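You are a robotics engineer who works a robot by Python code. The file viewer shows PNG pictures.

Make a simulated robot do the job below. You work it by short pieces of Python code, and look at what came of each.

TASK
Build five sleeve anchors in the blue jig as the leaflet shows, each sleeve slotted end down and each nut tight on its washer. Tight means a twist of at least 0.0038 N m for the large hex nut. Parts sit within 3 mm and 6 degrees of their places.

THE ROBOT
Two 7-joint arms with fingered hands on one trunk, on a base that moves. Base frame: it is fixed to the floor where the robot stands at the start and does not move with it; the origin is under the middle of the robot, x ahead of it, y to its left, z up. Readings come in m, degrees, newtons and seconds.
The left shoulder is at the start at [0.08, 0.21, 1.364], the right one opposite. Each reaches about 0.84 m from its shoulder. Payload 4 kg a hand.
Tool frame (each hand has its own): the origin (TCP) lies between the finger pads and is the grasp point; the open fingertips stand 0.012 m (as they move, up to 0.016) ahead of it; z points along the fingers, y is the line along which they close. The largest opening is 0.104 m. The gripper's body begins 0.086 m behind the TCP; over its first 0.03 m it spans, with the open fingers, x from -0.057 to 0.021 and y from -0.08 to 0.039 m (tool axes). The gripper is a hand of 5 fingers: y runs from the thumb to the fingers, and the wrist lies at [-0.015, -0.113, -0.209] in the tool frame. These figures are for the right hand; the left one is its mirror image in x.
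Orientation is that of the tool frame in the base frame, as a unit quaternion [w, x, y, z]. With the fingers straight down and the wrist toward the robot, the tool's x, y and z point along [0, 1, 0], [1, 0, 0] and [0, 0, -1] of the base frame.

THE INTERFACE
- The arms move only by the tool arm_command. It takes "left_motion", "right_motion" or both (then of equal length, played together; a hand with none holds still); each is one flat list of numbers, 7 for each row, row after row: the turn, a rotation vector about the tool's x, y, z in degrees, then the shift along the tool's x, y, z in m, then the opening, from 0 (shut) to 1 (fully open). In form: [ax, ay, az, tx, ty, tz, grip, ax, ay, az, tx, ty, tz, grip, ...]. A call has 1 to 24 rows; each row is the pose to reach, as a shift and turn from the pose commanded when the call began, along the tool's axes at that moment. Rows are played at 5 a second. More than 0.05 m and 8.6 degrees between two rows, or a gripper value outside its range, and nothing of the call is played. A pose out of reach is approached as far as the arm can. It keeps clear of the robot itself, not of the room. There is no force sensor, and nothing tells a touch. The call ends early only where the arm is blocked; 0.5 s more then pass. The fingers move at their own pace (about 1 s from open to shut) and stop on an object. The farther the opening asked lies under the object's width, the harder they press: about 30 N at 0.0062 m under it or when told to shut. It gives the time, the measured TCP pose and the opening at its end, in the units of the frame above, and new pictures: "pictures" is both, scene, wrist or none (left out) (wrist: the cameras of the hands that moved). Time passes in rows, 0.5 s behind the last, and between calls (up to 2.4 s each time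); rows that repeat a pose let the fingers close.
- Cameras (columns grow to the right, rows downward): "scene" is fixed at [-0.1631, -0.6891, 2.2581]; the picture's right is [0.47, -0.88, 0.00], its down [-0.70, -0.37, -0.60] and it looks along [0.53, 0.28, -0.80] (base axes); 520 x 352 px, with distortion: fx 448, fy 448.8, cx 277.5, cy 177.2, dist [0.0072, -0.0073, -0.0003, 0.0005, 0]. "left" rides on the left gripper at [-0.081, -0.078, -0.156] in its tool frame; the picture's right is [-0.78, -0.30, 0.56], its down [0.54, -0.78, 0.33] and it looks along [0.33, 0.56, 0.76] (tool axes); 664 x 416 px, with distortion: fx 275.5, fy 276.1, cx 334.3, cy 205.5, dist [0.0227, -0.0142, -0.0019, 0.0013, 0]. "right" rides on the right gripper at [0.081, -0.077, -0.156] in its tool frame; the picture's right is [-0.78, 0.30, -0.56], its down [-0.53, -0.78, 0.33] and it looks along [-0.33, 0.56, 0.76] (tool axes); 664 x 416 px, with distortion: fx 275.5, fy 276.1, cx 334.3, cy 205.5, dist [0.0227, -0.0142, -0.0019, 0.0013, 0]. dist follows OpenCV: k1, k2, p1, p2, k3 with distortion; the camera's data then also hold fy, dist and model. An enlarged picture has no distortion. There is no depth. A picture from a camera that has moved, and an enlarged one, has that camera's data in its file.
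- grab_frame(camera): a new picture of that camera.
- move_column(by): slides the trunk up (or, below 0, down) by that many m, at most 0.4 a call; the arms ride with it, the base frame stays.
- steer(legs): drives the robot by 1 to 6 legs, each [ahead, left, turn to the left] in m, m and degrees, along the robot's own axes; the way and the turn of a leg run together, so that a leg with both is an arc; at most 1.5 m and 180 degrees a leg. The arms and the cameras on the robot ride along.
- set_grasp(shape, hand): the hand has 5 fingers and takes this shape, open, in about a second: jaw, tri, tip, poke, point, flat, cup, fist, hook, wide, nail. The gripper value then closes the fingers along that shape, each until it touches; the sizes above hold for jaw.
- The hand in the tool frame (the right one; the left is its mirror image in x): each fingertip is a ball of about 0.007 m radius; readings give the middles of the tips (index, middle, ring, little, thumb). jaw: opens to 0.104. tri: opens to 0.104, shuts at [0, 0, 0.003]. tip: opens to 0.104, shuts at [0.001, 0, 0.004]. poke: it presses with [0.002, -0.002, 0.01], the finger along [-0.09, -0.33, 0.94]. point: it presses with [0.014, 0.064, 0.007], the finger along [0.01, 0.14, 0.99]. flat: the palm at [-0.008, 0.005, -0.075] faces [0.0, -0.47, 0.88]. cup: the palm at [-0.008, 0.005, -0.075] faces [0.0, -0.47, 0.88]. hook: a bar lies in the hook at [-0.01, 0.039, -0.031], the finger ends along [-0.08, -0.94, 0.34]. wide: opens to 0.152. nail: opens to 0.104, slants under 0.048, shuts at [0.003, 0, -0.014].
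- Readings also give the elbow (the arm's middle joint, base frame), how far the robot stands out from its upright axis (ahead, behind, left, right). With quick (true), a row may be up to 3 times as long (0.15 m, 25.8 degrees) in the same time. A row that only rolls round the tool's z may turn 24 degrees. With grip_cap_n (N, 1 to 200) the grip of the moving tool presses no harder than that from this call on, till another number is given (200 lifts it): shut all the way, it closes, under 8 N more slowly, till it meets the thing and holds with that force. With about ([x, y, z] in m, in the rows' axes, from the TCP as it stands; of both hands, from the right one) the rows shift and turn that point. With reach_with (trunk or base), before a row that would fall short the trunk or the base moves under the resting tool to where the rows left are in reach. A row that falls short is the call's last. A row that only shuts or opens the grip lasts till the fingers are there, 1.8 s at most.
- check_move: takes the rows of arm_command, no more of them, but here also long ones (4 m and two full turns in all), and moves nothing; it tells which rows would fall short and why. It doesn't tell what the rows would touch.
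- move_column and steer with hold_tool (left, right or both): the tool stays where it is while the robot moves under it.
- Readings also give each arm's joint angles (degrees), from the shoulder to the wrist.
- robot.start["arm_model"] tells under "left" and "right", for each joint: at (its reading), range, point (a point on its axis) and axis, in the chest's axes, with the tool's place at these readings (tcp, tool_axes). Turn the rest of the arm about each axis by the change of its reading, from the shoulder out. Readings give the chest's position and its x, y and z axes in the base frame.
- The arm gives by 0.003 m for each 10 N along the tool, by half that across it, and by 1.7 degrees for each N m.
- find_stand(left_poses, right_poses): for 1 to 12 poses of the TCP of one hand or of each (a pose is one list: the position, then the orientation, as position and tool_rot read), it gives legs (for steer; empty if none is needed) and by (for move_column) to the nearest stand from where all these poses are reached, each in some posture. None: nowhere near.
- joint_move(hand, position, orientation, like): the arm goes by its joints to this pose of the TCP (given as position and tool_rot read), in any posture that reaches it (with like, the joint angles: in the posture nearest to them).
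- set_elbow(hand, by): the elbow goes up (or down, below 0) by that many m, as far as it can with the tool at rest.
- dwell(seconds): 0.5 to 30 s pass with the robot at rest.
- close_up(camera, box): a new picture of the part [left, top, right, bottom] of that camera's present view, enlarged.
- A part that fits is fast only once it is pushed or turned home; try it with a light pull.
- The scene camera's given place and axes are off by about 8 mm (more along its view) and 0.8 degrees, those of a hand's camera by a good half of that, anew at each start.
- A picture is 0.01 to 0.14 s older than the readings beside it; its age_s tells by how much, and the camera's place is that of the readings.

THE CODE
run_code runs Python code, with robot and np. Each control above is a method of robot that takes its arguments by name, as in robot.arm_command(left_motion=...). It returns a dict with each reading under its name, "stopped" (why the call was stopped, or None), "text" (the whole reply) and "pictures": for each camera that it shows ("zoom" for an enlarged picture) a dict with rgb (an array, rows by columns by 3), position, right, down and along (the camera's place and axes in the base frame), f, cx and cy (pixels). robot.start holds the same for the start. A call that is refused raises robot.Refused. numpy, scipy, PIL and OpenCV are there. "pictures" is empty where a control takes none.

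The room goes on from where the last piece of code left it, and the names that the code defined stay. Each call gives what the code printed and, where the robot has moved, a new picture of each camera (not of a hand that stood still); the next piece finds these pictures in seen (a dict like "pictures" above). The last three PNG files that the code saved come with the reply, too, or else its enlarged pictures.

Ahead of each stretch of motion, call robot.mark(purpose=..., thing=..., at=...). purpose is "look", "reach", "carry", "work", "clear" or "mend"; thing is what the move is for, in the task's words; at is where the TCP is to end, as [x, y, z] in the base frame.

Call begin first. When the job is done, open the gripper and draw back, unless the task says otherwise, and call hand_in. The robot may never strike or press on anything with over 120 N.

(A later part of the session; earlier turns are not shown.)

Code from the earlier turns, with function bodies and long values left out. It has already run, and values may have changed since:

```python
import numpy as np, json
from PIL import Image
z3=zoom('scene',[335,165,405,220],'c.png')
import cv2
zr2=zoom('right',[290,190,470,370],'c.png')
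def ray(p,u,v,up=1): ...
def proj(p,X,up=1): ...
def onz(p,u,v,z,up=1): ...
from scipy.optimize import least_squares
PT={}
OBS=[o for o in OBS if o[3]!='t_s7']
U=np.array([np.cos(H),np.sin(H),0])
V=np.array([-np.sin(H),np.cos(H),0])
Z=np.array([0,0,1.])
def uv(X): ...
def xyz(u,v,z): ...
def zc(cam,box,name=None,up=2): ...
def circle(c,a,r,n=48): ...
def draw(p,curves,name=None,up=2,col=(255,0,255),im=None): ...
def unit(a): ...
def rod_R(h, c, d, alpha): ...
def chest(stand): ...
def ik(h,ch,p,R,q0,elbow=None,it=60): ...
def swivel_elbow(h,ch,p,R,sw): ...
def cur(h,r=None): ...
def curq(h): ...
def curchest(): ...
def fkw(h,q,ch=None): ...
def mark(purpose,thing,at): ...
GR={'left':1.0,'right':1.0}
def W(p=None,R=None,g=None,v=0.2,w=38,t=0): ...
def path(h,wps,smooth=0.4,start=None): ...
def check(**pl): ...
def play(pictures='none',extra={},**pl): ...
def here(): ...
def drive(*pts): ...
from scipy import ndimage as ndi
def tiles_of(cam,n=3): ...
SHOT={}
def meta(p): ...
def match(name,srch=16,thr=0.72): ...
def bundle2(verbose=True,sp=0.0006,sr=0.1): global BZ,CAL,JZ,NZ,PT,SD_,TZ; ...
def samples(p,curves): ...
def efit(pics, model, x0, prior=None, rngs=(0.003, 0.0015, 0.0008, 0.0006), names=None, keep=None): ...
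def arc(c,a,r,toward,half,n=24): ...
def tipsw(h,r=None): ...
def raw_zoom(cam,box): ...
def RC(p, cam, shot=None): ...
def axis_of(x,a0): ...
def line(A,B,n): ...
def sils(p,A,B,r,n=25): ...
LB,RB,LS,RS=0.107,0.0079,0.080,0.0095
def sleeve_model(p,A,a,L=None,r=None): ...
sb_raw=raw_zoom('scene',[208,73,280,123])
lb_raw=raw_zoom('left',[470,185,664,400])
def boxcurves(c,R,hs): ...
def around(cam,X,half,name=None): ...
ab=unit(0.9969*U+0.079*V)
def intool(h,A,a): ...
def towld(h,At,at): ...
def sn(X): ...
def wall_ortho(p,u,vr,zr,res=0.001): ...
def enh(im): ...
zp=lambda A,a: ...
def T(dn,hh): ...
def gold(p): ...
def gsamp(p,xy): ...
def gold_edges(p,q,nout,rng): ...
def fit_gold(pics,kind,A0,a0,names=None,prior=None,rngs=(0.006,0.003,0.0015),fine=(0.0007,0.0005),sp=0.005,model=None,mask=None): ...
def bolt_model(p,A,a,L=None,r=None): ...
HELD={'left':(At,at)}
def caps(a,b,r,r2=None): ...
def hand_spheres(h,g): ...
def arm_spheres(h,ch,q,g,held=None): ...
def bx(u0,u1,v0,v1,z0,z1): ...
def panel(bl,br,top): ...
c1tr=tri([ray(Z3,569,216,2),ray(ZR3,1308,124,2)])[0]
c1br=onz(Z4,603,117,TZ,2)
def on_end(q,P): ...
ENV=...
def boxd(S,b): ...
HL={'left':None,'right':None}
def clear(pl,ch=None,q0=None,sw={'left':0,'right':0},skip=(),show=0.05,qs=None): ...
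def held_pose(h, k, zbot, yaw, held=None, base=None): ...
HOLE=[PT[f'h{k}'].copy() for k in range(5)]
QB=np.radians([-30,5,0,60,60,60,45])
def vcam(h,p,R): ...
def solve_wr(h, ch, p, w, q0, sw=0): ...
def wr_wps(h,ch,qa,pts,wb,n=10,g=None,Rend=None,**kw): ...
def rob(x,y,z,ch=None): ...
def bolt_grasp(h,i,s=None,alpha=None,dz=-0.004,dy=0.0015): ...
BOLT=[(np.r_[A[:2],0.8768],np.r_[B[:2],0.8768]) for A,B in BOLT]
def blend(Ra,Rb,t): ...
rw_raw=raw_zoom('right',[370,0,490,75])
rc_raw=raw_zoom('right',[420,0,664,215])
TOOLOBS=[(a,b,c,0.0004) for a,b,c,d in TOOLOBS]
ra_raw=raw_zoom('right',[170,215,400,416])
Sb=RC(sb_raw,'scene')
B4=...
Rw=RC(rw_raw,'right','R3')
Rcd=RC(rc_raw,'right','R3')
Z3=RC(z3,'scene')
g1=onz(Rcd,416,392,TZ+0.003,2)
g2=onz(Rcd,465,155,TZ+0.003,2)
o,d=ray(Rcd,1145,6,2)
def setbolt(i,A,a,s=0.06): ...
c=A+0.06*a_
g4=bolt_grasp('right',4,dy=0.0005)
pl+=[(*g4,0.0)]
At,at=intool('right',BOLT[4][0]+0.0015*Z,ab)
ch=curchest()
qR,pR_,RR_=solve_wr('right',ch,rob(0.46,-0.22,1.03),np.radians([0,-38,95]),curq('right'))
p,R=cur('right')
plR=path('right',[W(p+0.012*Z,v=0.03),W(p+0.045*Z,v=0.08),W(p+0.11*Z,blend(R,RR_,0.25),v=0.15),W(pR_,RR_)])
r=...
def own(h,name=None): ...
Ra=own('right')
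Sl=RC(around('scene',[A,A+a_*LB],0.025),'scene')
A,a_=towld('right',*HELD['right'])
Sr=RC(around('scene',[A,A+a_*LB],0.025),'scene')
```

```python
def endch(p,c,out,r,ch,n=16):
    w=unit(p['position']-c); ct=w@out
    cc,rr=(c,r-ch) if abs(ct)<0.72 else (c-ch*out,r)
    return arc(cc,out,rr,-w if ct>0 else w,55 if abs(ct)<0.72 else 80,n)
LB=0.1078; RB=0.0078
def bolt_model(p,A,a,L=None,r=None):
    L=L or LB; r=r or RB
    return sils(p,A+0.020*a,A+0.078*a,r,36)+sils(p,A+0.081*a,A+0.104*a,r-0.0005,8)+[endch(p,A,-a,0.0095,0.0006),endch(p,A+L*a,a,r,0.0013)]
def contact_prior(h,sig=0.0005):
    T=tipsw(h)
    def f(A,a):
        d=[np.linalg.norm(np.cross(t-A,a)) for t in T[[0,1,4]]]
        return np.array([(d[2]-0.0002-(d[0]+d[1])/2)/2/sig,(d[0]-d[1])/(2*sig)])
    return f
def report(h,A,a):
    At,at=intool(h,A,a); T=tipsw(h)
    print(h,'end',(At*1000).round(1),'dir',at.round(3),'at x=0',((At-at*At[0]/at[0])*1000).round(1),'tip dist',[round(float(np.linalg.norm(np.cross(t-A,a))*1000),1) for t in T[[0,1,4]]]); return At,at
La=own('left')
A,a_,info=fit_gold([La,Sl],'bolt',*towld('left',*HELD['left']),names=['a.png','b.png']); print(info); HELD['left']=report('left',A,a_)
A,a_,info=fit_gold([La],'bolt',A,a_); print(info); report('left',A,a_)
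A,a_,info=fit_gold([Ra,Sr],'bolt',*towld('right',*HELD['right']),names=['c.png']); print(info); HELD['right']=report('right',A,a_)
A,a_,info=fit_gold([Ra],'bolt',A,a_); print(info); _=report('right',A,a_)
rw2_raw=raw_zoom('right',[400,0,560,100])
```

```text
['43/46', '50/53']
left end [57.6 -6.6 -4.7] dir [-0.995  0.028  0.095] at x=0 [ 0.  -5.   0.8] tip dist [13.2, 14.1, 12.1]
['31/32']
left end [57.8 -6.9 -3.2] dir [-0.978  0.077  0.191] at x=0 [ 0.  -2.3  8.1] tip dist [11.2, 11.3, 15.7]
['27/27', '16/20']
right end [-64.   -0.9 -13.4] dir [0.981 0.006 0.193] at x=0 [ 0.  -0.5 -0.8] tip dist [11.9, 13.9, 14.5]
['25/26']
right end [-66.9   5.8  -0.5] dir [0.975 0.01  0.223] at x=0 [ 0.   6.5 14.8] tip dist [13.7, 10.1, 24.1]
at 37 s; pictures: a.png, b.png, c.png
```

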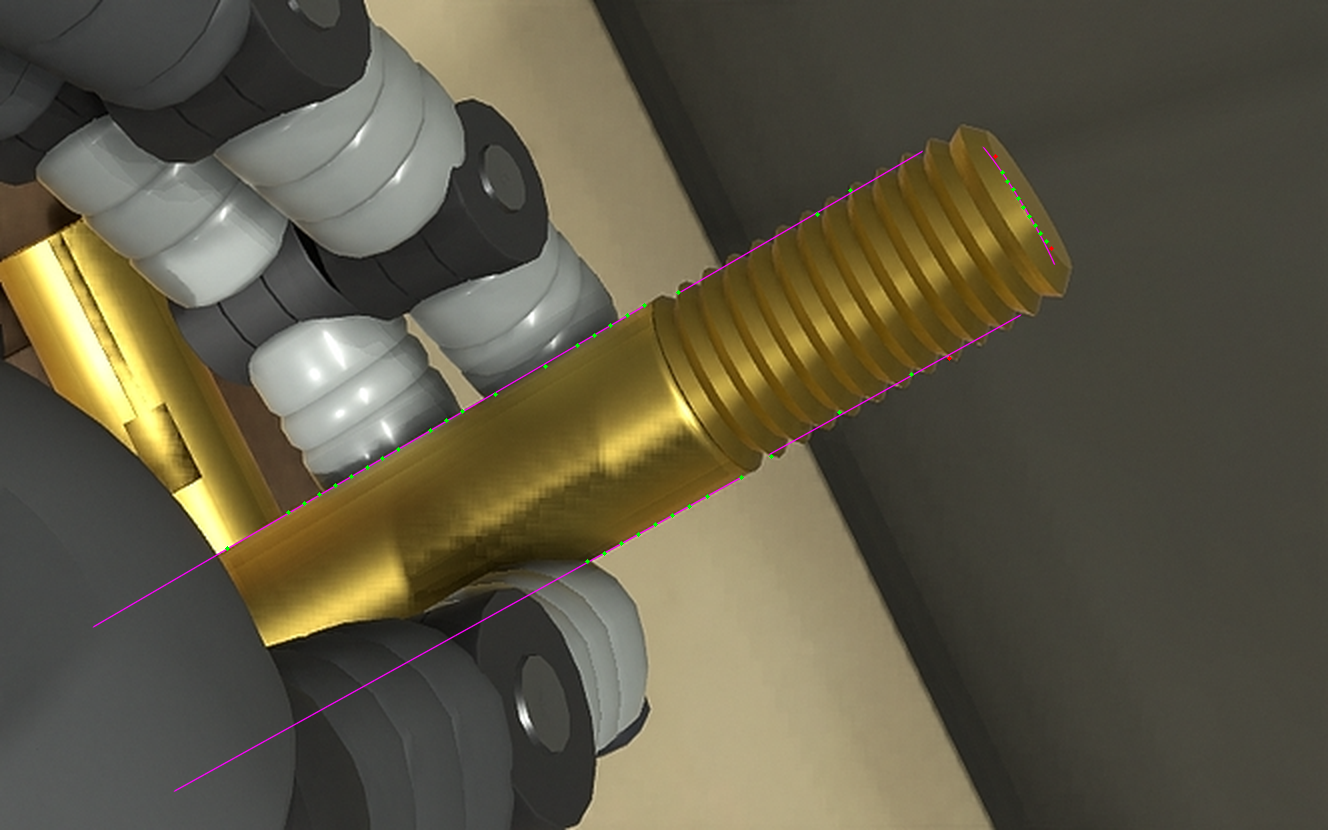

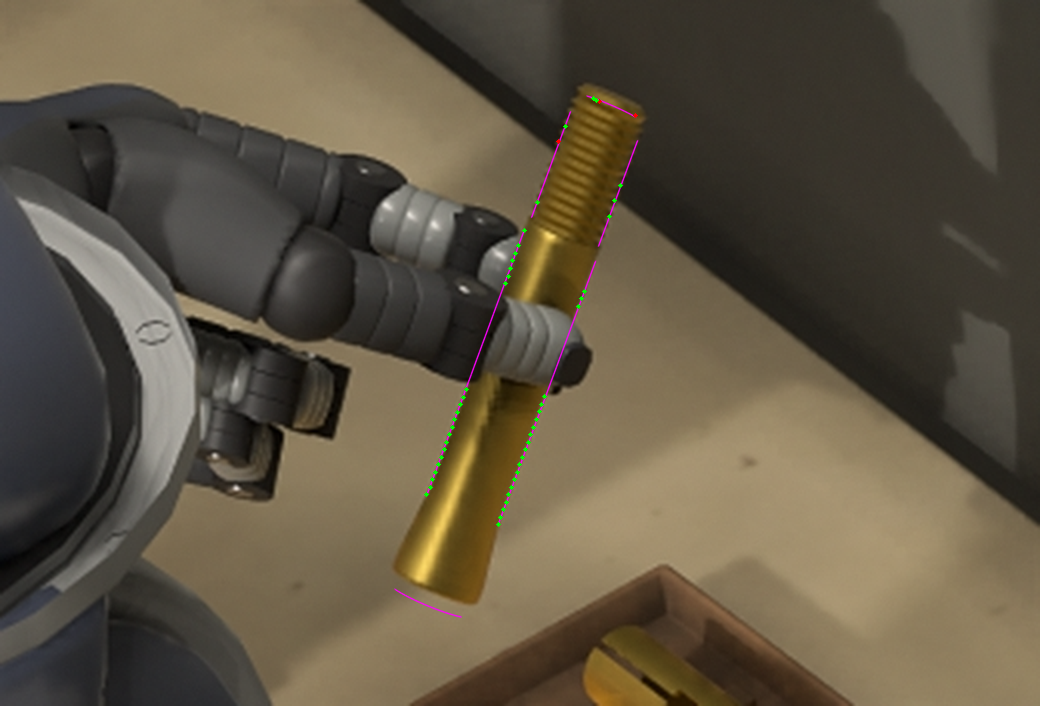

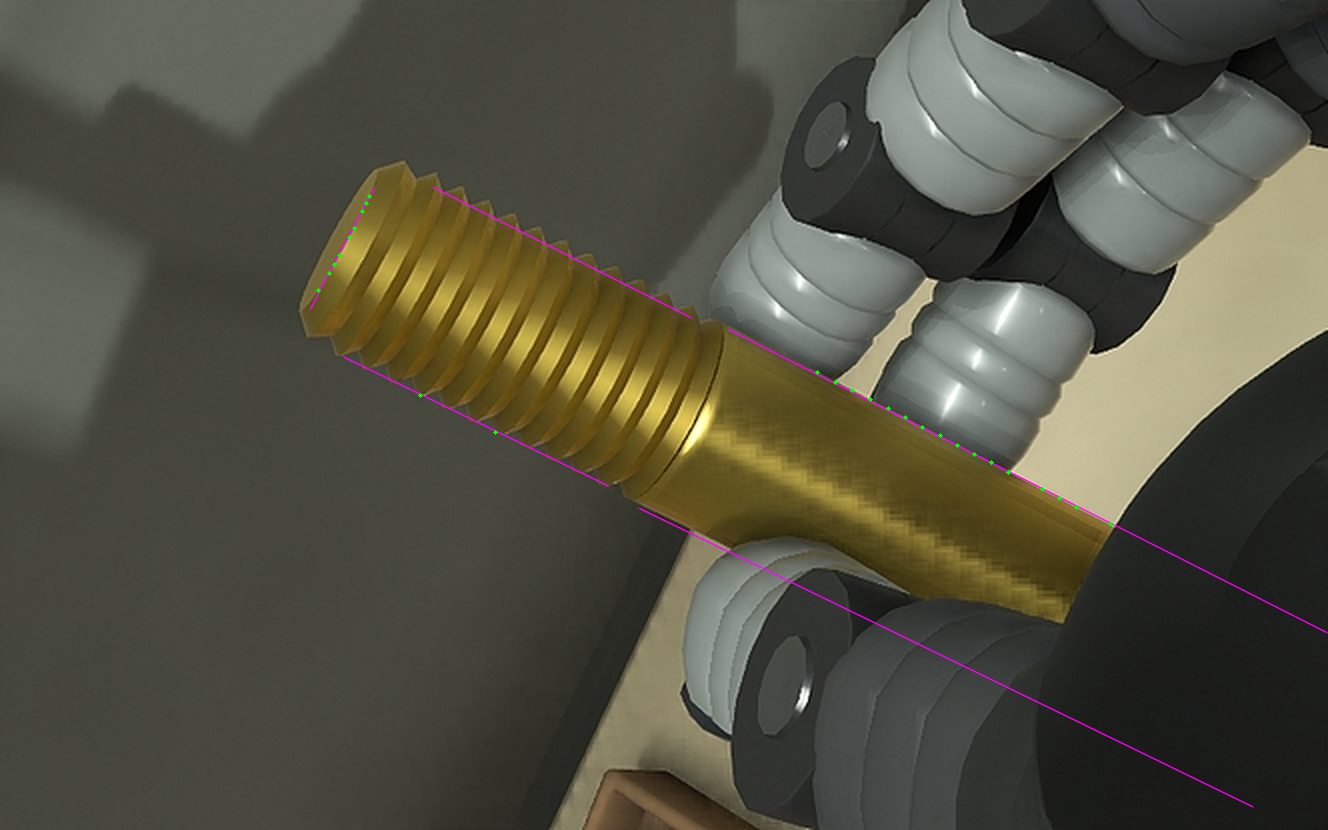

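```python
def gold_edges(p,q,nout,rng,fine=False):
    t=np.arange(-rng-4,rng+4.01,0.25); xy=q[:,None,:]+t[None,:,None]*nout[:,None,:]; G=gsamp(p,xy); n=len(q); i=np.arange(n)
    D=np.full(G.shape,-1.); D[:,6:-6]=G[:,:-12]-G[:,12:]      # drop of goldness over 3 px
    Gin=np.zeros(G.shape); Gin[:,10:]=G[:,:-10]; Gout=np.ones(G.shape); Gout[:,:-10]=G[:,10:]
    sc_=np.where((Gin>0.19)&(Gout<0.2)&(np.abs(t)<=rng)[None,:],D,-1)*np.exp(-0.5*(t/(1.2*rng))**2)[None,:]
    k=sc_.argmax(1); ok=(sc_[i,k]>0.035); tt=t[k]
    if fine:
        f=p.setdefault('_f',ndi.gaussian_filter(p['rgb'].astype(np.float32),(0.6,0.6,0)))
        s=np.arange(-2.5,2.51,0.25); w=q[:,None,:]+(tt[:,None]+s[None,:])[...,None]*nout[:,None,:]
        P=np.stack([ndi.map_coordinates(f[...,c],[w[...,1],w[...,0]],order=1,mode='nearest') for c in range(3)],-1)
        d=P[:,0]-P[:,-1]; m=np.clip(((P-P[:,-1:])*d[:,None,:]).sum(-1)/((d*d).sum(-1)[:,None]+1e-6),0,1)
        tt=tt+s[0]+0.25*(m.sum(1)-0.5); ok&=np.linalg.norm(d,axis=1)>8
    h_,w_=p['rgb'].shape[:2]; e=q+tt[:,None]*nout
    ok&=(e[:,0]>3)&(e[:,0]<w_-4)&(e[:,1]>3)&(e[:,1]<h_-4); return e,ok
def fit_gold(pics,kind,A0,a0,names=None,prior=None,rngs=(0.005,0.003,0.002,0.0012,0.0008),sp=0.005,model=None,mask=None,free=False,shift=None,loud=False):
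    # shift: per picture, the sigma (m) of a free sideways offset of that camera
    f0=model or (bolt_model if kind=='bolt' else sleeve_model); L0,r0=(LB,RB) if kind=='bolt' else (LS,RS); shift=shift or [0]*len(pics); ns=len(pics)
    def pose(x): a=axis_of(x[3:5]*10,a0); return A0+x[:3]+0.5*L0*(a0-a),a
    def curves(x,k):
        A,a=pose(x); p=pics[k]; off=shift[k]*(x[7+2*k]*p['right']+x[8+2*k]*p['down'])/sp
        return f0(p,A+off,a,L0+x[5]*free,r0+x[6]*free*0.2)
    x=np.zeros(7+2*ns)
    for st_,rg in enumerate(rngs):
        data=[]; A,a=pose(x)
        for k,p in enumerate(pics):
            cs=curves(x,k); q,n=samples(p,cs); X=np.vstack(cs); inn=A+np.clip((X-A)@a,0.012,L0-0.012)[:,None]*a
            n*=np.sign(((q-proj(p,inn))*n).sum(1))[:,None]; sc_=p['f']/((X.mean(0)-p['position'])@p['along'])
            e,ok=gold_edges(p,q,n,max(2.5,rg*sc_),fine=rg<0.0025)
            if mask: ok&=mask(p,X,k)
            data.append((e,n,ok,sc_))
        def res(x):
            r=np.concatenate([(((proj(p,np.vstack(curves(x,k)))-e)*n).sum(1))[ok]/sc_ for k,(p,(e,n,ok,sc_)) in enumerate(zip(pics,data))])
            c=max(0.0002,rg/4); r=np.sign(r)*np.sqrt(np.log1p((r/c)**2))*c/0.0003
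            return np.r_[r,x/sp,prior(*pose(x)) if prior else []]
        s=least_squares(res,x,x_scale=0.001); x=s.x
    A,a=pose(x); info=[]
    for k,(p,(e,n,ok,sc_)) in enumerate(zip(pics,data)):
        d=np.abs(((proj(p,np.vstack(curves(x,k)))-e)*n).sum(1))/sc_; good=ok&(d<0.00025); info.append(f'{good.sum()}/{ok.sum()}'+(f' sh{(shift[k]*x[7+2*k:9+2*k]/sp*1000).round(1)}' if shift[k] else ''))
        if names and k<len(names) and names[k]:
            im=draw(p,curves(x,k))
            for b,g_ in zip(e[ok],good[ok]): cv2.circle(im,(int(round(b[0]*2+.5)),int(round(b[1]*2+.5))),2,(0,255,0) if g_ else (255,0,0),-1)
            Image.fromarray(im).save(names[k])
    if free: info.append(f'L {1000*(L0+x[5]):.2f} r {1000*(r0+x[6]*0.2):.2f}')
    return A,a,info
A,a_,info=fit_gold([La,Sl],'bolt',*towld('left',*HELD['left']),names=['a.png','b.png'],free=True,prior=contact_prior('left',0.001)); print(info); report('left',A,a_)
A,a_,info=fit_gold([Ra,Sr],'bolt',*towld('right',*HELD['right']),names=['c.png'],free=True,prior=contact_prior('right',0.001)); print(info); _=report('right',A,a_)
Sb,Lb=RC(sb_raw,'scene'),RC(lb_raw,'left','L1')
for i in (1,2): print(fit_gold([Sb,Lb],'bolt',BOLT[i][0],ab,free=True)[::2])
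```

```text
['56/71', '81/98', 'L 104.87 r 7.70']
left end [54.6 -6.7 -4.5] dir [-0.995  0.028  0.094] at x=0 [ 0.  -5.1  0.7] tip dist [13.3, 14.2, 12.0]
['46/57', '31/54', 'L 107.80 r 7.62']
right end [-64.5   0.1 -10.2] dir [ 0.992 -0.016  0.125] at x=0 [ 0.  -0.9 -2.1] tip dist [13.1, 14.5, 14.5]
(array([1.0447, 0.2312, 0.8783]), ['95/120', '92/116', 'L 106.45 r 7.81'])
(array([1.0326, 0.1868, 0.8785]), ['91/113', '90/115', 'L 106.63 r 7.81'])
at 37 s; pictures: a.png, b.png, c.png
```

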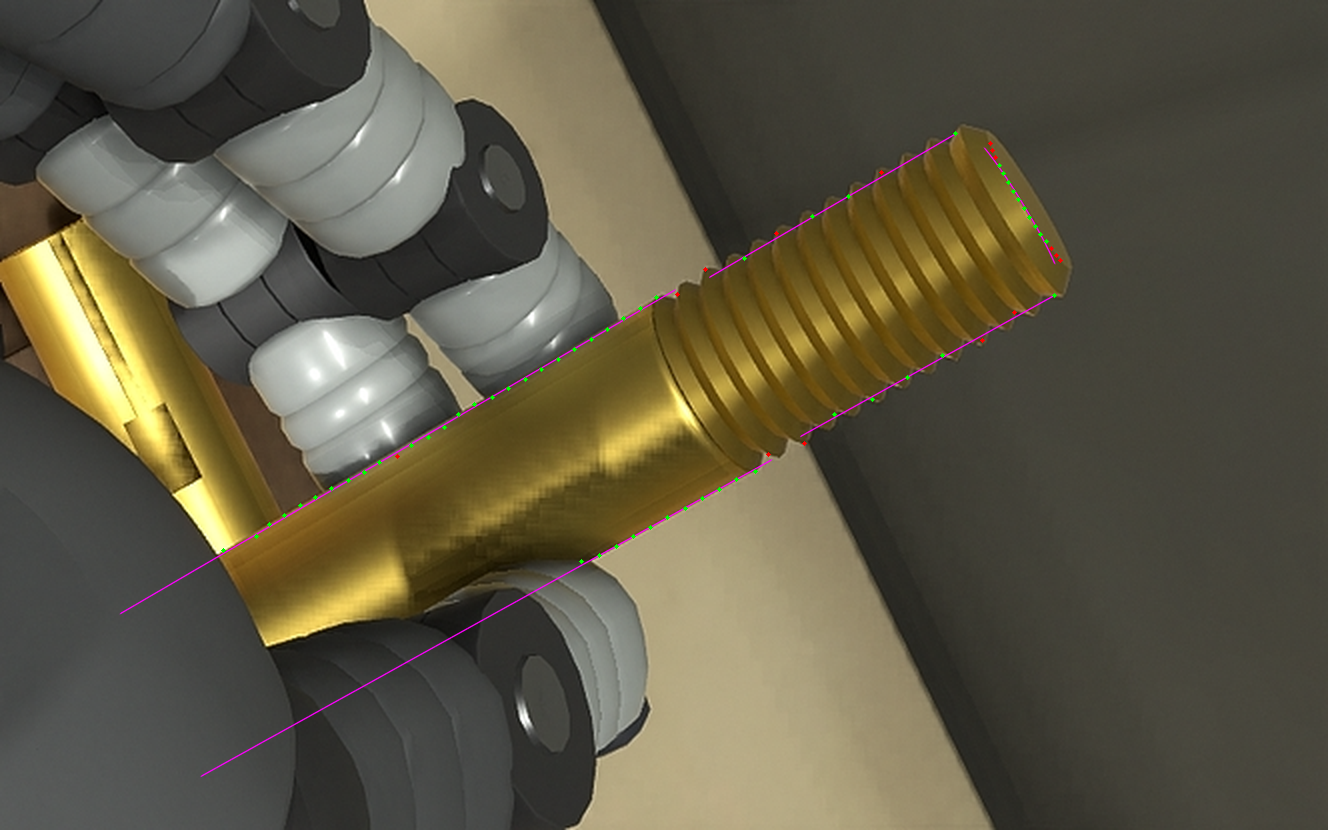

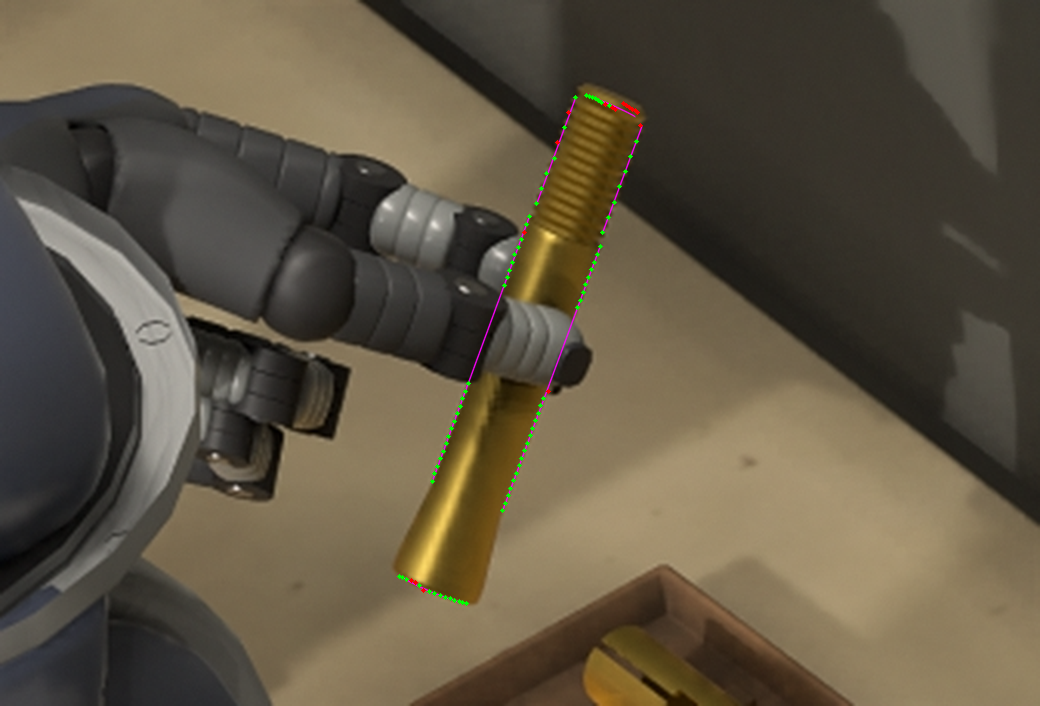

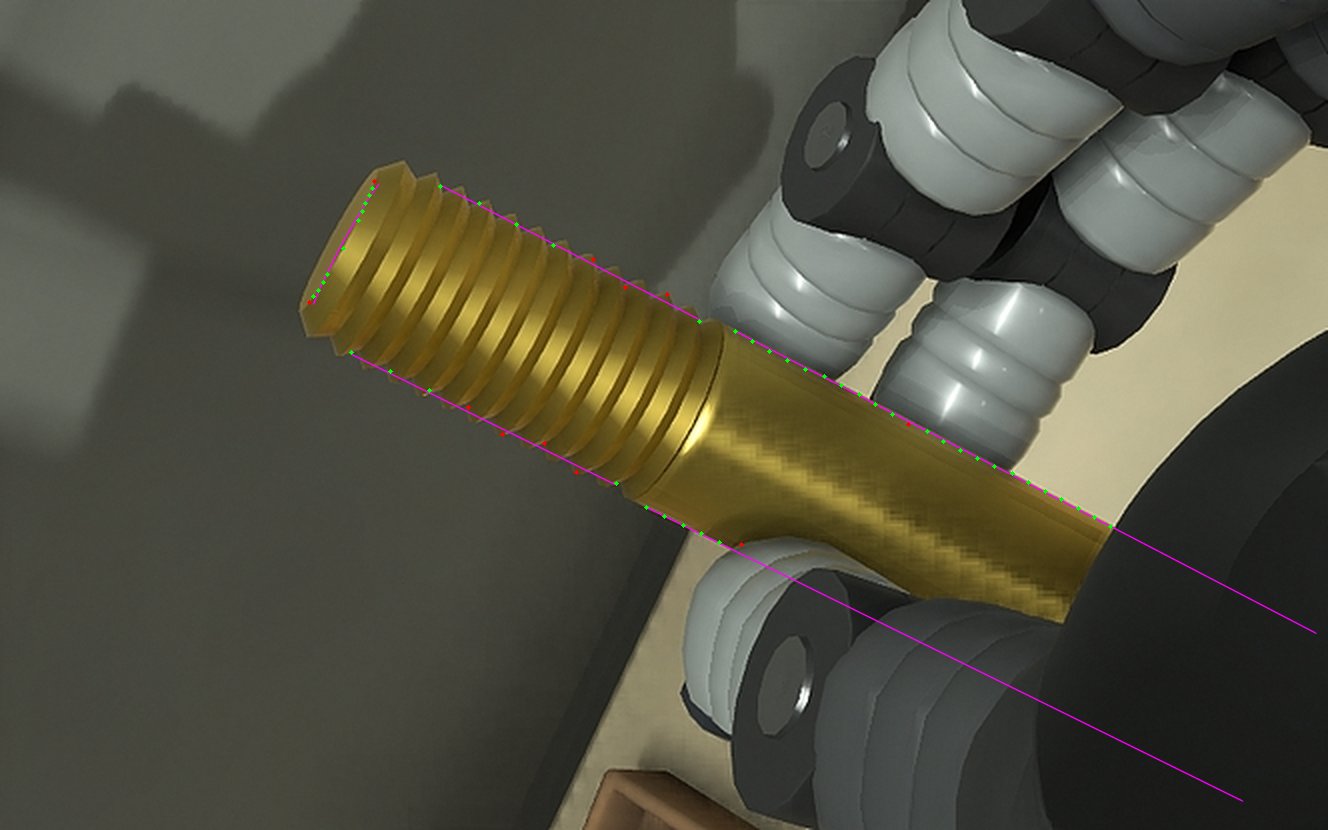

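```python
LB=0.1066; RB=0.00775
def endch(p,c,out,r,ch,n=16):
    w=unit(p['position']-c); ct=w@out
    cc,rr=(c,r-ch) if abs(ct)<0.72 else (c-ch*out,r)
    return arc(cc,out,rr,-w if ct>0.3 else w,55 if abs(ct)<0.72 else 80,n)
A,a_,info=fit_gold([La,Sl],'bolt',*towld('left',*HELD['left']),prior=contact_prior('left',0.001),shift=[0,0.0007]); print(info); HELD['left']=report('left',A,a_)
A,a_,info=fit_gold([Ra,Sr],'bolt',*towld('right',*HELD['right']),names=['a.png','b.png'],prior=contact_prior('right',0.001),shift=[0,0.0007]); print(info); HELD['right']=report('right',A,a_)
for h in HELD: HL[h]=(*HELD[h],LB,0.009)
HOLE=[PT[f'h{k}'].copy() for k in range(5)]; print([uv(x) for x in HOLE],JZ)
ENV['table']=bx(0.475,1.08,-0.83,1.15,0.80,TZ); ENV['jig']=bx(0.566,0.626,-0.48,-0.168,TZ,JZ)
def yawd(y): return np.cos(np.radians(y))*U+np.sin(np.radians(y))*V
def flip_to(h,ch,qa,pose,via=(),qseed=QB,n=10,g=None,**kw):
    qb,err,_=ik(h,ch,*pose,qseed,swivel_elbow(h,ch,*pose,0)[0]); assert err<1e-3,err
    wps,q=wr_wps(h,ch,qa,[fkw(h,qa,ch)[0]]+list(via)+[pose[0]],qb[4:],n,g,Rend=pose[1],**kw); print(h,'to q',np.degrees(qb).round(0)); return wps
SJ=(0.10,-0.30,0,1.3633); chJ=chest(SJ)
hovL=held_pose('left',0,JZ+0.012,-10); waitR=(xyz(0.52,-0.47,1.02),rod_R('right',-Z,yawd(58),-8))
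print(proj(vcam('right',*waitR),[HOLE[0],HOLE[0]+0.03*Z,HOLE[0]+0.1*Z,HOLE[1]]).round(0))
stL=(*fkw('left',curq('left'),chJ),0);stR=(*fkw('right',curq('right'),chJ),0); print(uv(stL[0]),uv(stR[0]))
plL=path('left',flip_to('left',chJ,curq('left'),(hovL[0]+0.04*Z,hovL[1]))+[W(*hovL,v=0.08)],start=stL)
plR=path('right',flip_to('right',chJ,curq('right'),waitR,qseed=np.radians([20,-5,0,70,-50,60,135])),start=stR)
print(len(plL),len(plR))
```

```text
['56/71', '76/99 sh[-0.2 -0.5]']
left end [55.1 -6.4 -4.1] dir [-0.995  0.027  0.094] at x=0 [ 0.  -4.9  1.1] tip dist [13.0, 13.9, 12.1]
['49/58', '42/60 sh[-0.1 -1.1]']
right end [-62.5   0.8  -8.5] dir [ 0.992 -0.017  0.125] at x=0 [ 0.  -0.3 -0.6] tip dist [12.1, 13.3, 14.6]
[array([ 0.5968, -0.1993,  0.8961]), array([ 0.5966, -0.2611,  0.8961]), array([ 0.5966, -0.3236,  0.8961]), array([ 0.5964, -0.3852,  0.8961]), array([ 0.5965, -0.4471,  0.8961])] 0.8960902949077906
[[307. 393.]
 [288. 386.]
 [242. 368.]
 [330. 371.]]
[ 0.5587 -0.0601  1.0015] [ 0.5586 -0.5188  1.0307]
left to q [-39.   0.  -4.  67.  77.  74.  28.]
right to q [ 28. -20.   0.  84. -63.  57. 149.]
14 9
at 37 s; pictures: a.png, b.png
```

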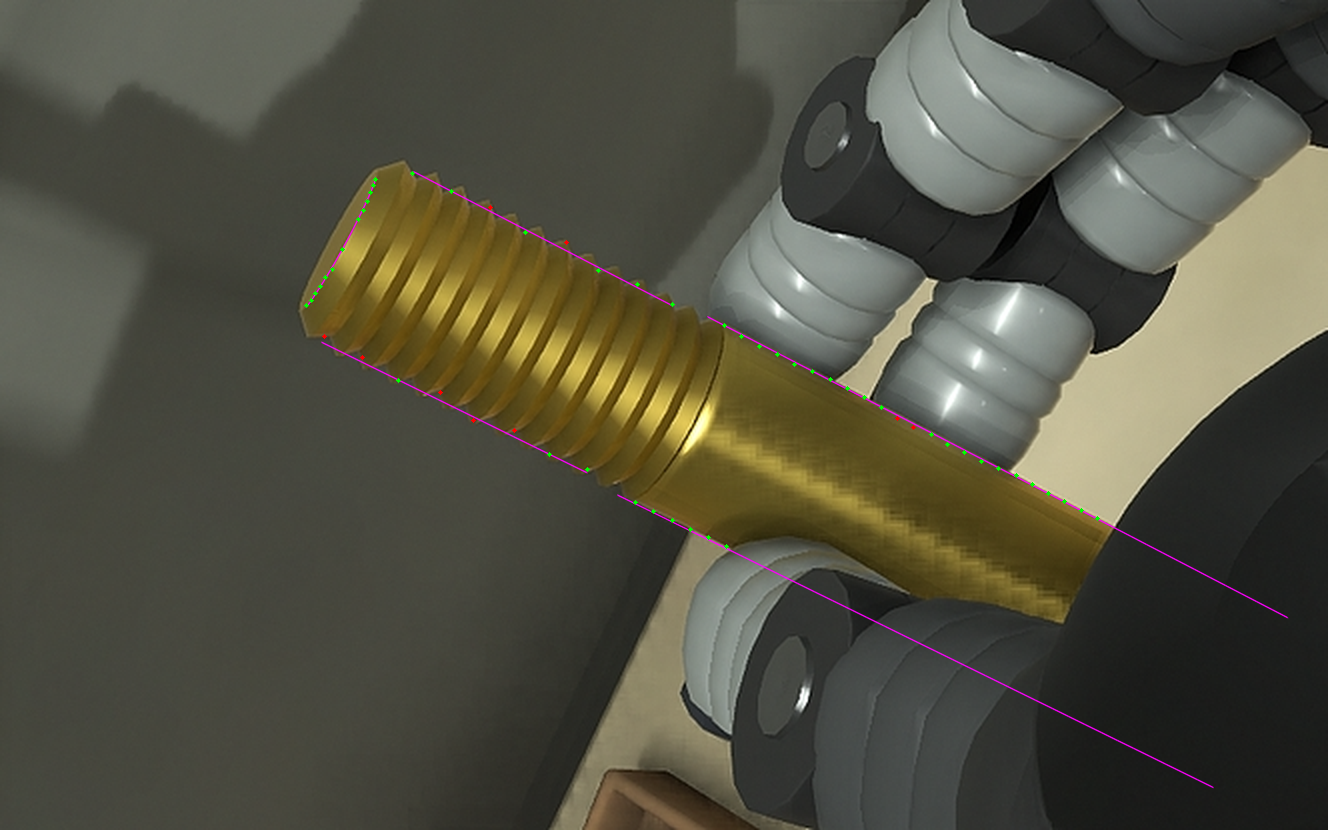

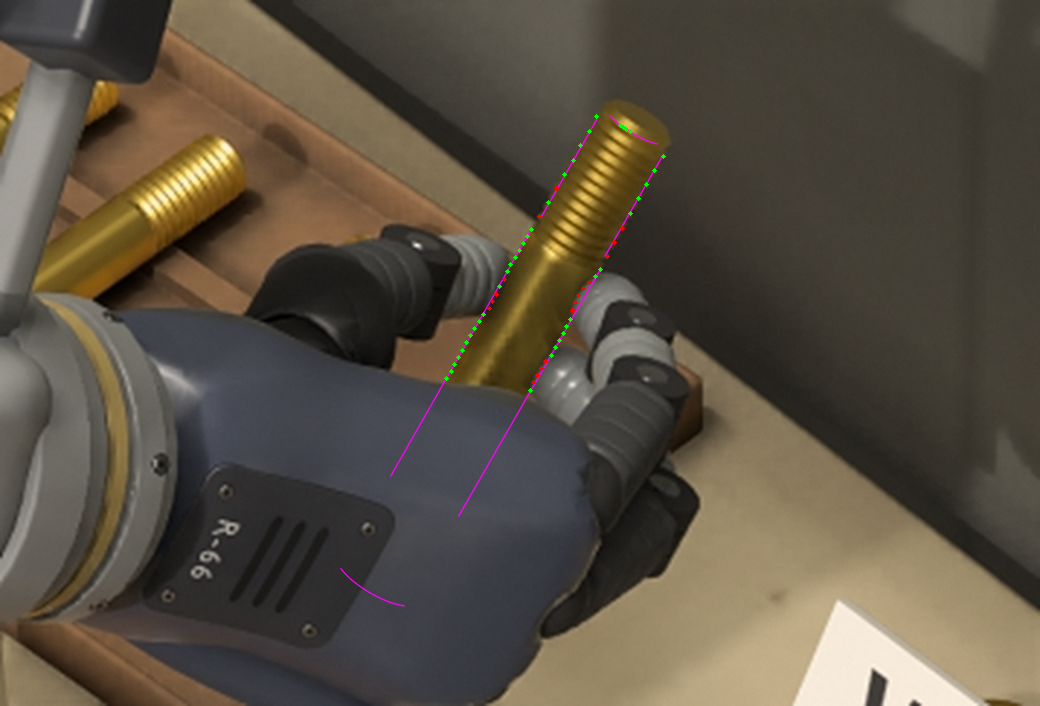

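```python
ENV['card1']=panel(PT['t_card'],c1br,c1tr)
LEGS=[(0.52,0.587,0.133,0.2),(0.52,0.587,1.055,1.12),(0.52,0.587,-0.787,-0.72)]
def clear_drive(*pts,show=0.06):
    s0,psi0,_=here(); P=[(s0[0],s0[1],psi0)]+list(pts); worst={}
    oc=np.array([(0.27,0.115),(0.115,0.27),(-0.115,0.27),(-0.27,0.115),(-0.27,-0.115),(-0.115,-0.27),(0.115,-0.27),(0.27,-0.115),(0.27,0.115)]); oc=np.vstack([line(a,b,8) for a,b in zip(oc[:-1],oc[1:])])
    for a,b in zip(P[:-1],P[1:]):
        for t in np.linspace(0,1,15):
            s=np.array(a)+t*(np.array(b)-a); ch=chest((*s,s0[2]))
            for h in ('left','right'):
                for part,S in arm_spheres(h,ch,curq(h),GR[h],HL[h]).items():
                    for en,b_ in ENV.items(): worst[(h,part,en)]=min(worst.get((h,part,en),9),boxd(S,b_).min())
            B=np.c_[oc,np.zeros(len(oc))]@ch[1].T+[ch[0][0],ch[0][1],0.1]; B=np.c_[B,np.zeros(len(B))]
            for i,l in enumerate(LEGS): worst[('base','leg',str(i))]=min(worst.get(('base','leg',str(i)),9),boxd(B,bx(*l,0,0.8)).min())
    print('drive clearance:',[(' '.join(k),round(d*1000)) for k,d in sorted(worst.items(),key=lambda t:t[1]) if d<show]); return min(worst.values())
way=[(0.19,0.38,0),(0.10,-0.30,0)]
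if clear_drive(*way)>0.025:
    mark('carry','cone bolt',held_pose('left',0,JZ-0.012,-10)[0]); r=drive(*way)
    ch=curchest()
    plL=path('left',flip_to('left',ch,curq('left'),(hovL[0]+0.03*Z,hovL[1]))+[W(*hovL,v=0.07)])
    plR=path('right',flip_to('right',ch,curq('right'),waitR,qseed=np.radians([20,-5,0,70,-50,60,135]),w=25))
    QQ=clear(dict(left=plL,right=plR)); check(left=plL,right=plR)
    for h in QQ: print(np.degrees(np.array(QQ[h]))[::2].round(0))
```

```text
drive clearance: [('base leg 0', 29), ('right hand card1', 43), ('right held block', 53), ('right held posts', 57), ('left held die', 60)]
stand (array([ 0.0976, -0.2985,  1.3639]), np.float64(-0.20759391794131646), [-0.0083, -0.3158, -19.6])
left to q [-39.   2.  -3.  64.  76.  74.  30.]
right to q [ 28. -20.   0.  84. -63.  57. 149.]
clearance: [('left held jig', 12, 12), ('left hand jig', 13, 12), ('left hand table', 33, 12), ('left held table', 46, 12)]
13 rows: every row is in reach
[[ 12. -19.   0. 111.   9. -37.  85.]
 [  9. -23.   0. 107.  13. -21.  91.]
 [  3. -22.  -2.  95.  29.   6.  75.]
 [-21. -15.  -0.  81.  55.  38.  51.]
 [-33.  -4.  -4.  69.  71.  65.  35.]
 [-37.   3.  -6.  59.  76.  75.  33.]
 [-40.   4.  -2.  55.  75.  76.  36.]]
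[[  6. -22.   0. 116.  -2. -35.  97.]
 [  2. -27.   0. 113. -13. -20. 109.]
 [  3. -29.   0. 107. -18.  -2. 112.]
 [  9. -29.   0. 100. -39.  16. 130.]
 [ 17. -26.   0.  93. -49.  34. 138.]
 [ 25. -22.   0.  87. -59.  50. 146.]
 [ 28. -20.   0.  84. -63.  57. 149.]]
at 43 s; pictures: scene, right, left
```

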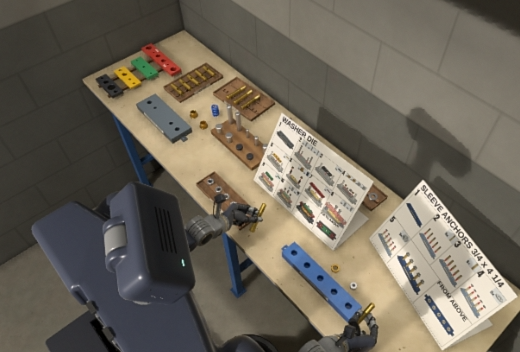

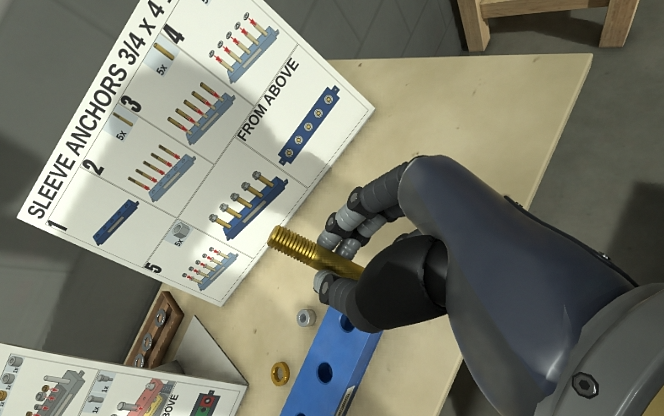

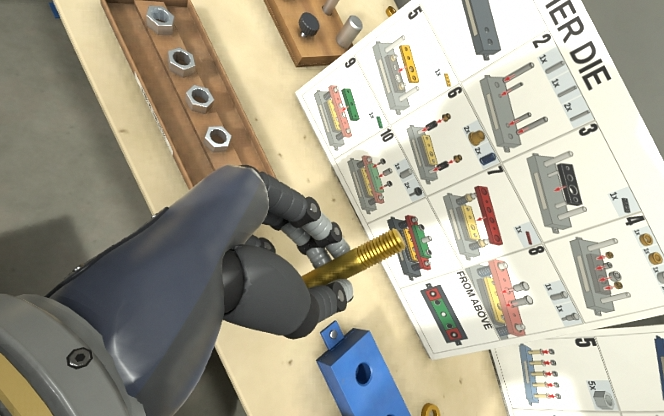

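```python
SHOT['L3']=('left',tiles_of('left')); SHOT['R4']=('right',tiles_of('right'))
for n in ('L3','R4'): match(n)
def fit_ring(p,c0,r,rngs=(0.002,0.001,0.0005),name=None,r2=None,half=180,toward=None):
    def mod(x,p_,k):
        c=c0+np.r_[x[:2],0]; out=[arc(c,Z,r,U if toward is None else toward,half,48)]
        if r2: out.append(arc(c+r2[1]*Z,Z,r2[0],c-p_['position'],70,24))
        return out
    x,info,sd=efit([p],mod,[0,0],rngs=rngs,names=[name]); return c0+np.r_[x,0],info
OBS=[o for o in OBS if not (o[3][0]=='h')]
def add_holes(cam,shot,praw,ks,name=None):
    p=RC(praw,cam,shot); cs=[]
    for k in ks:
        c,info=fit_ring(p,HOLE[k],0.0116,r2=(0.0101,-0.0015)); q=proj(p,c)[0]; print(cam,shot,k,((uv(c)-uv(HOLE[k]))*1000).round(2),info)
        OBS.append((cam,shot if cam!='scene' else 0,meta(praw),f'h{k}',q[0],q[1],1)); cs+=[circle(c,Z,0.0116),circle(c-0.0015*Z,Z,0.0101)]
    if name: draw(p,cs,name)
sj1=raw_zoom('scene',[280,240,335,295]); sj2=raw_zoom('scene',[310,270,365,325])
add_holes('scene','S',sj1,[0,1,2],'a.png'); add_holes('scene','S',sj2,[3,4])
add_holes('left','L3',raw_zoom('left',[310,330,420,416]),[0]); add_holes('right','R4',raw_zoom('right',[280,320,390,416]),[3],'b.png'); add_holes('right','R0',meta(zr2)|{'rgb':zr2['rgb']},[0,1])
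bundle2(sp=0.001); HOLE=[PT[f'h{k}'].copy() for k in range(5)]; print([uv(x) for x in HOLE])
_=zc('right',[90,20,370,305],'c.png')
```

```text
L3 12 offset mm [-1.55 -0.19] spread [0.11 0.53]
R4 7 offset mm [-3.74 -2.27] spread [0.27 1.15]
scene S 0 [ 0.27 -0.06  0.  ] ['47/72']
scene S 1 [ 0.28 -0.27  0.  ] ['53/72']
scene S 2 [0.19 0.22 0.  ] ['62/72']
scene S 3 [ 0.25 -0.15  0.  ] ['66/72']
scene S 4 [ 0.07 -0.27  0.  ] ['58/72']
left L3 0 [-1.27  0.11  0.  ] ['61/72']
right R4 3 [-0.93 -0.8   0.  ] ['20/72']
right R0 0 [0.11 0.27 0.  ] ['29/72']
right R0 1 [0.19 0.07 0.  ] ['27/72']
scene [1.6 0.5 5.9] [ 0.25 -0.61 -0.25] sd [1.8 1.3 2.2] [0.03 0.05 0.06]
left [ 2.9 -5.6 -3.3] [-0.09 -0.02  0.05] sd [0.4 0.4 1.1] [0.07 0.08 0.08]
right [ 0.4 -3.1  1.2] [ 0.27  0.35 -0.08] sd [0.4 0.5 1.1] [0.08 0.08 0.07]
levels [0.861  0.8952 0.8875 0.8782] [0.001  0.0011 0.0011 0.0021]
  L0 [-1.6 -0.8 -0.3] [0.05 0.   0.05] res mm [0.14, 0.19] 6
  L1 [ 0.5 -0.4  0.6] [ 0.12 -0.04  0.02] res mm [None, 0.1] 21
  L2 [-0.3 -0.4  0.1] [-0.02 -0.03 -0.05] res mm [None, 0.06] 14
  L3 [-0.  -0.5  0.6] [-0.07  0.04 -0.  ] res mm [0.11, 0.08] 12
  R0 [-0.2  0.9 -0.8] [-0.04 -0.02  0.02] res mm [0.16, 0.13] 22
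  R1 [-0.4  2.1  0.1] [-0.04  0.08  0.05] res mm [None, 0.13] 25
  R2 [-0.1  1.7  0.4] [-0.05 -0.01  0.01] res mm [None, 0.25] 7
  R3 [ 0.4 -0.5  0.2] [ 0.05  0.01 -0.04] res mm [None, 0.04] 3
  R4 [-1.2 -0.3  0.3] [ 0.02 -0.05 -0.03] res mm [0.66, 0.11] 7
[array([ 0.5963, -0.1997,  0.8952]), array([ 0.5961, -0.2618,  0.8952]), array([ 0.5959, -0.324 ,  0.8952]), array([ 0.5964, -0.3857,  0.8953]), array([ 0.5956, -0.4481,  0.8952])]
at 43 s; pictures: a.png, b.png, c.png
```

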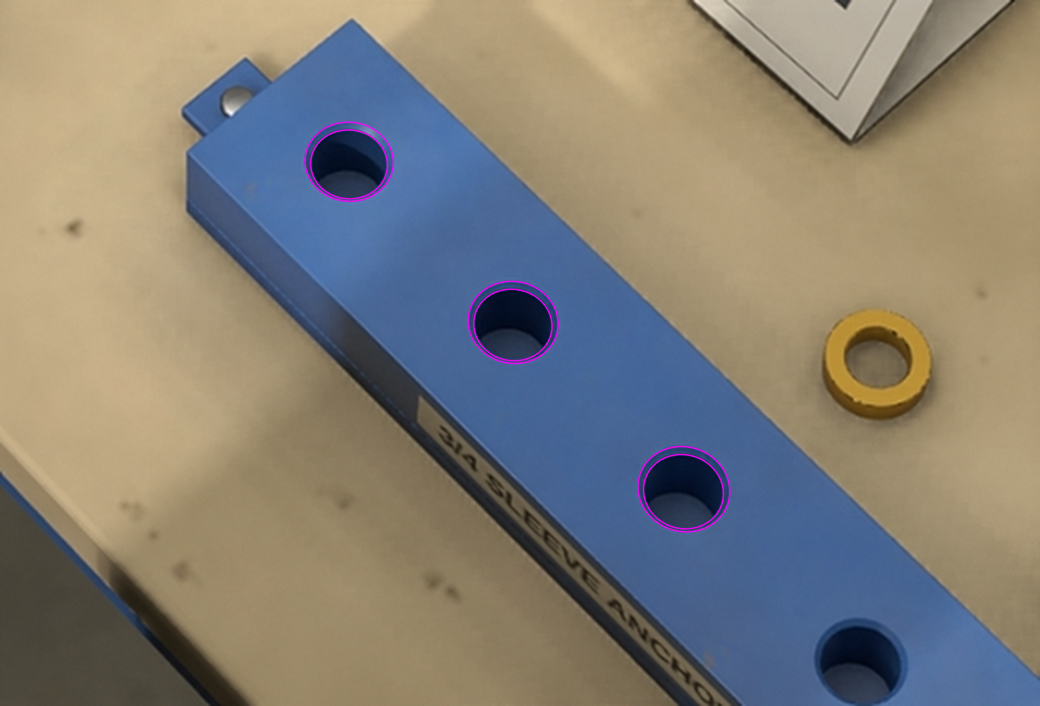

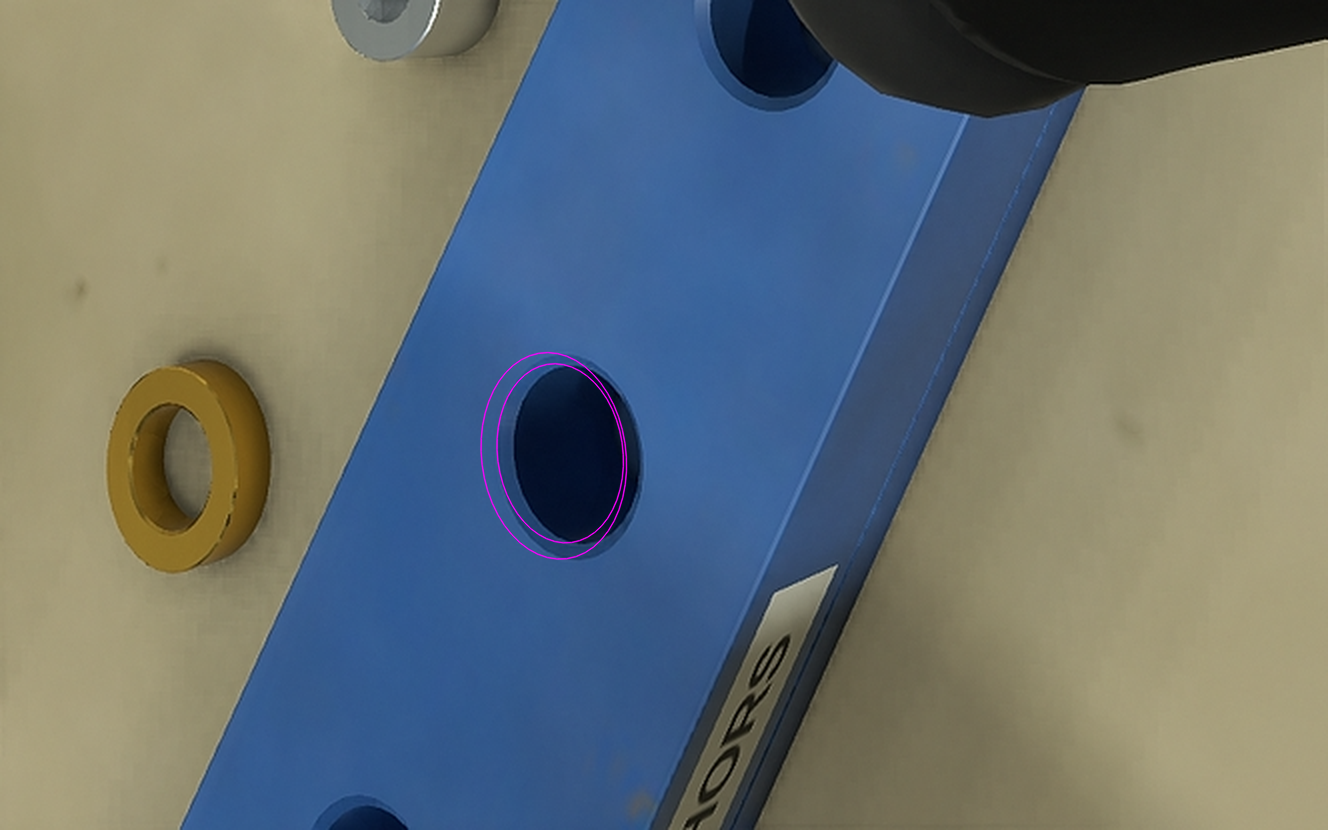

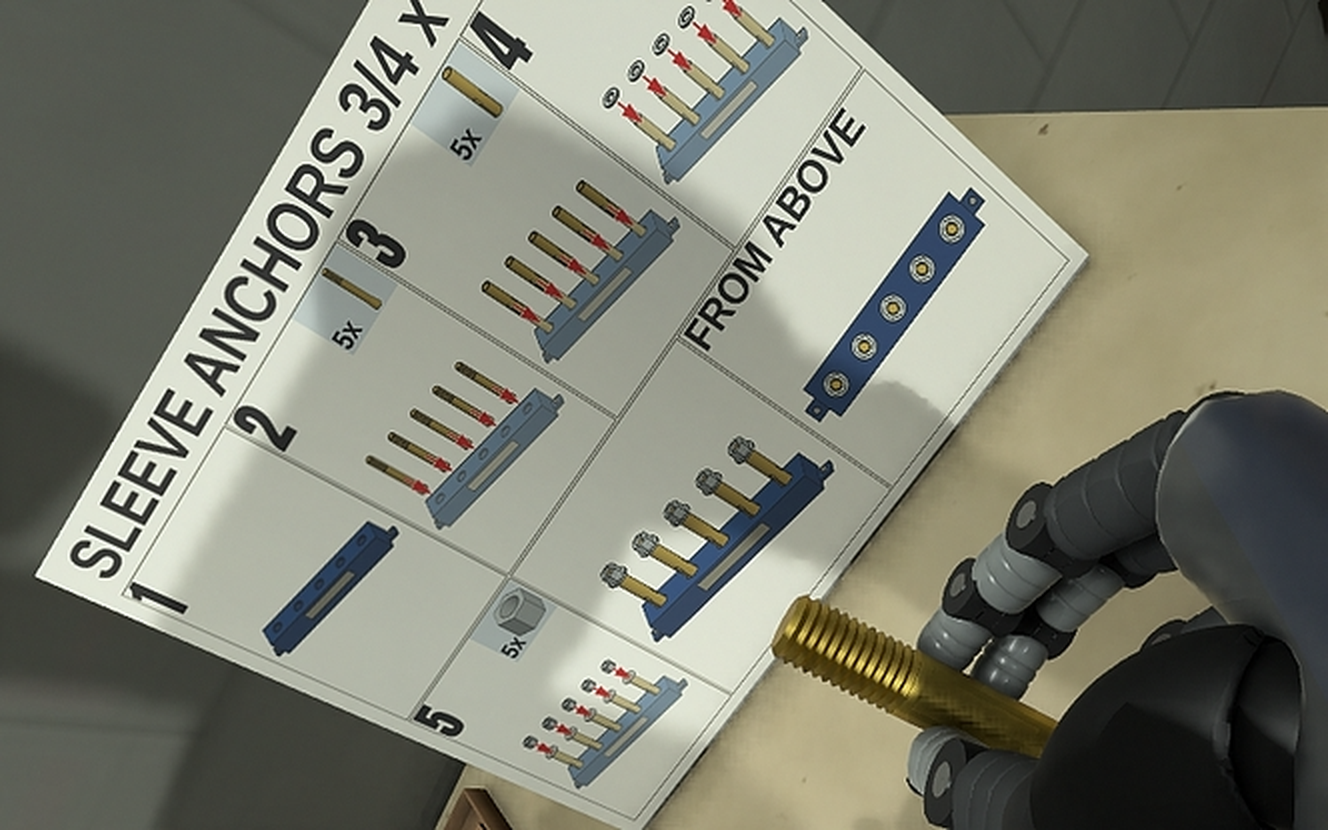

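```python
OBS=[o for o in OBS if not (o[1]=='R4')]
bundle2(False,sp=0.0012); HOLE=[PT[f'h{k}'].copy() for k in range(5)]
hu=np.array([uv(x) for x in HOLE]); kk=np.arange(5); HOLE=[xyz(np.polyval(np.polyfit(kk,hu[:,0],1),k),np.polyval(np.polyfit(kk,hu[:,1],1),k),JZ) for k in kk]; print([uv(x) for x in HOLE],TZ)
ENV['table']=bx(0.475,1.08,-0.83,1.15,0.80,TZ); ENV['jig']=bx(0.566,0.626,-0.48,-0.168,TZ,JZ)
hovL=held_pose('left',0,JZ+0.010,-6)
plL=path('left',flip_to('left',ch,curq('left'),(hovL[0]+0.03*Z,hovL[1]))+[W(*hovL,v=0.07)])
plR=path('right',flip_to('right',ch,curq('right'),waitR,qseed=np.radians([20,-5,0,70,-50,60,135]),w=25))
if check(left=plL,right=plR): r=play(left=plL,right=plR)
```

```text
[array([ 0.5961, -0.1997,  0.8955]), array([ 0.5959, -0.2618,  0.8955]), array([ 0.5958, -0.324 ,  0.8955]), array([ 0.5956, -0.3861,  0.8955]), array([ 0.5954, -0.4482,  0.8955])] 0.8612787148975743
left to q [-43.   4.  -1.  60.  79.  79.  29.]
right to q [ 28. -20.   0.  84. -63.  57. 149.]
14 rows: every row is in reach
left at [ 0.5947 -0.1938  0.962 ] off mm [-0.9  0.9  1.2] deg 0.26 w 0.0085 q [89.0, -36.1, -62.6, 52.3, -3.6, 60.7, 62.4] elbow [ 0.157 -0.272  1.13 ]
right at [ 0.5218 -0.4688  1.0204] off mm [1.8 1.2 0.4] deg 0.18 w 0.0111 q [-24.7, -25.1, 26.4, 84.3, -28.2, 42.6, 130.0] elbow [ 0.045 -0.563  1.103]
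at 47 s; pictures: scene, right, left
```

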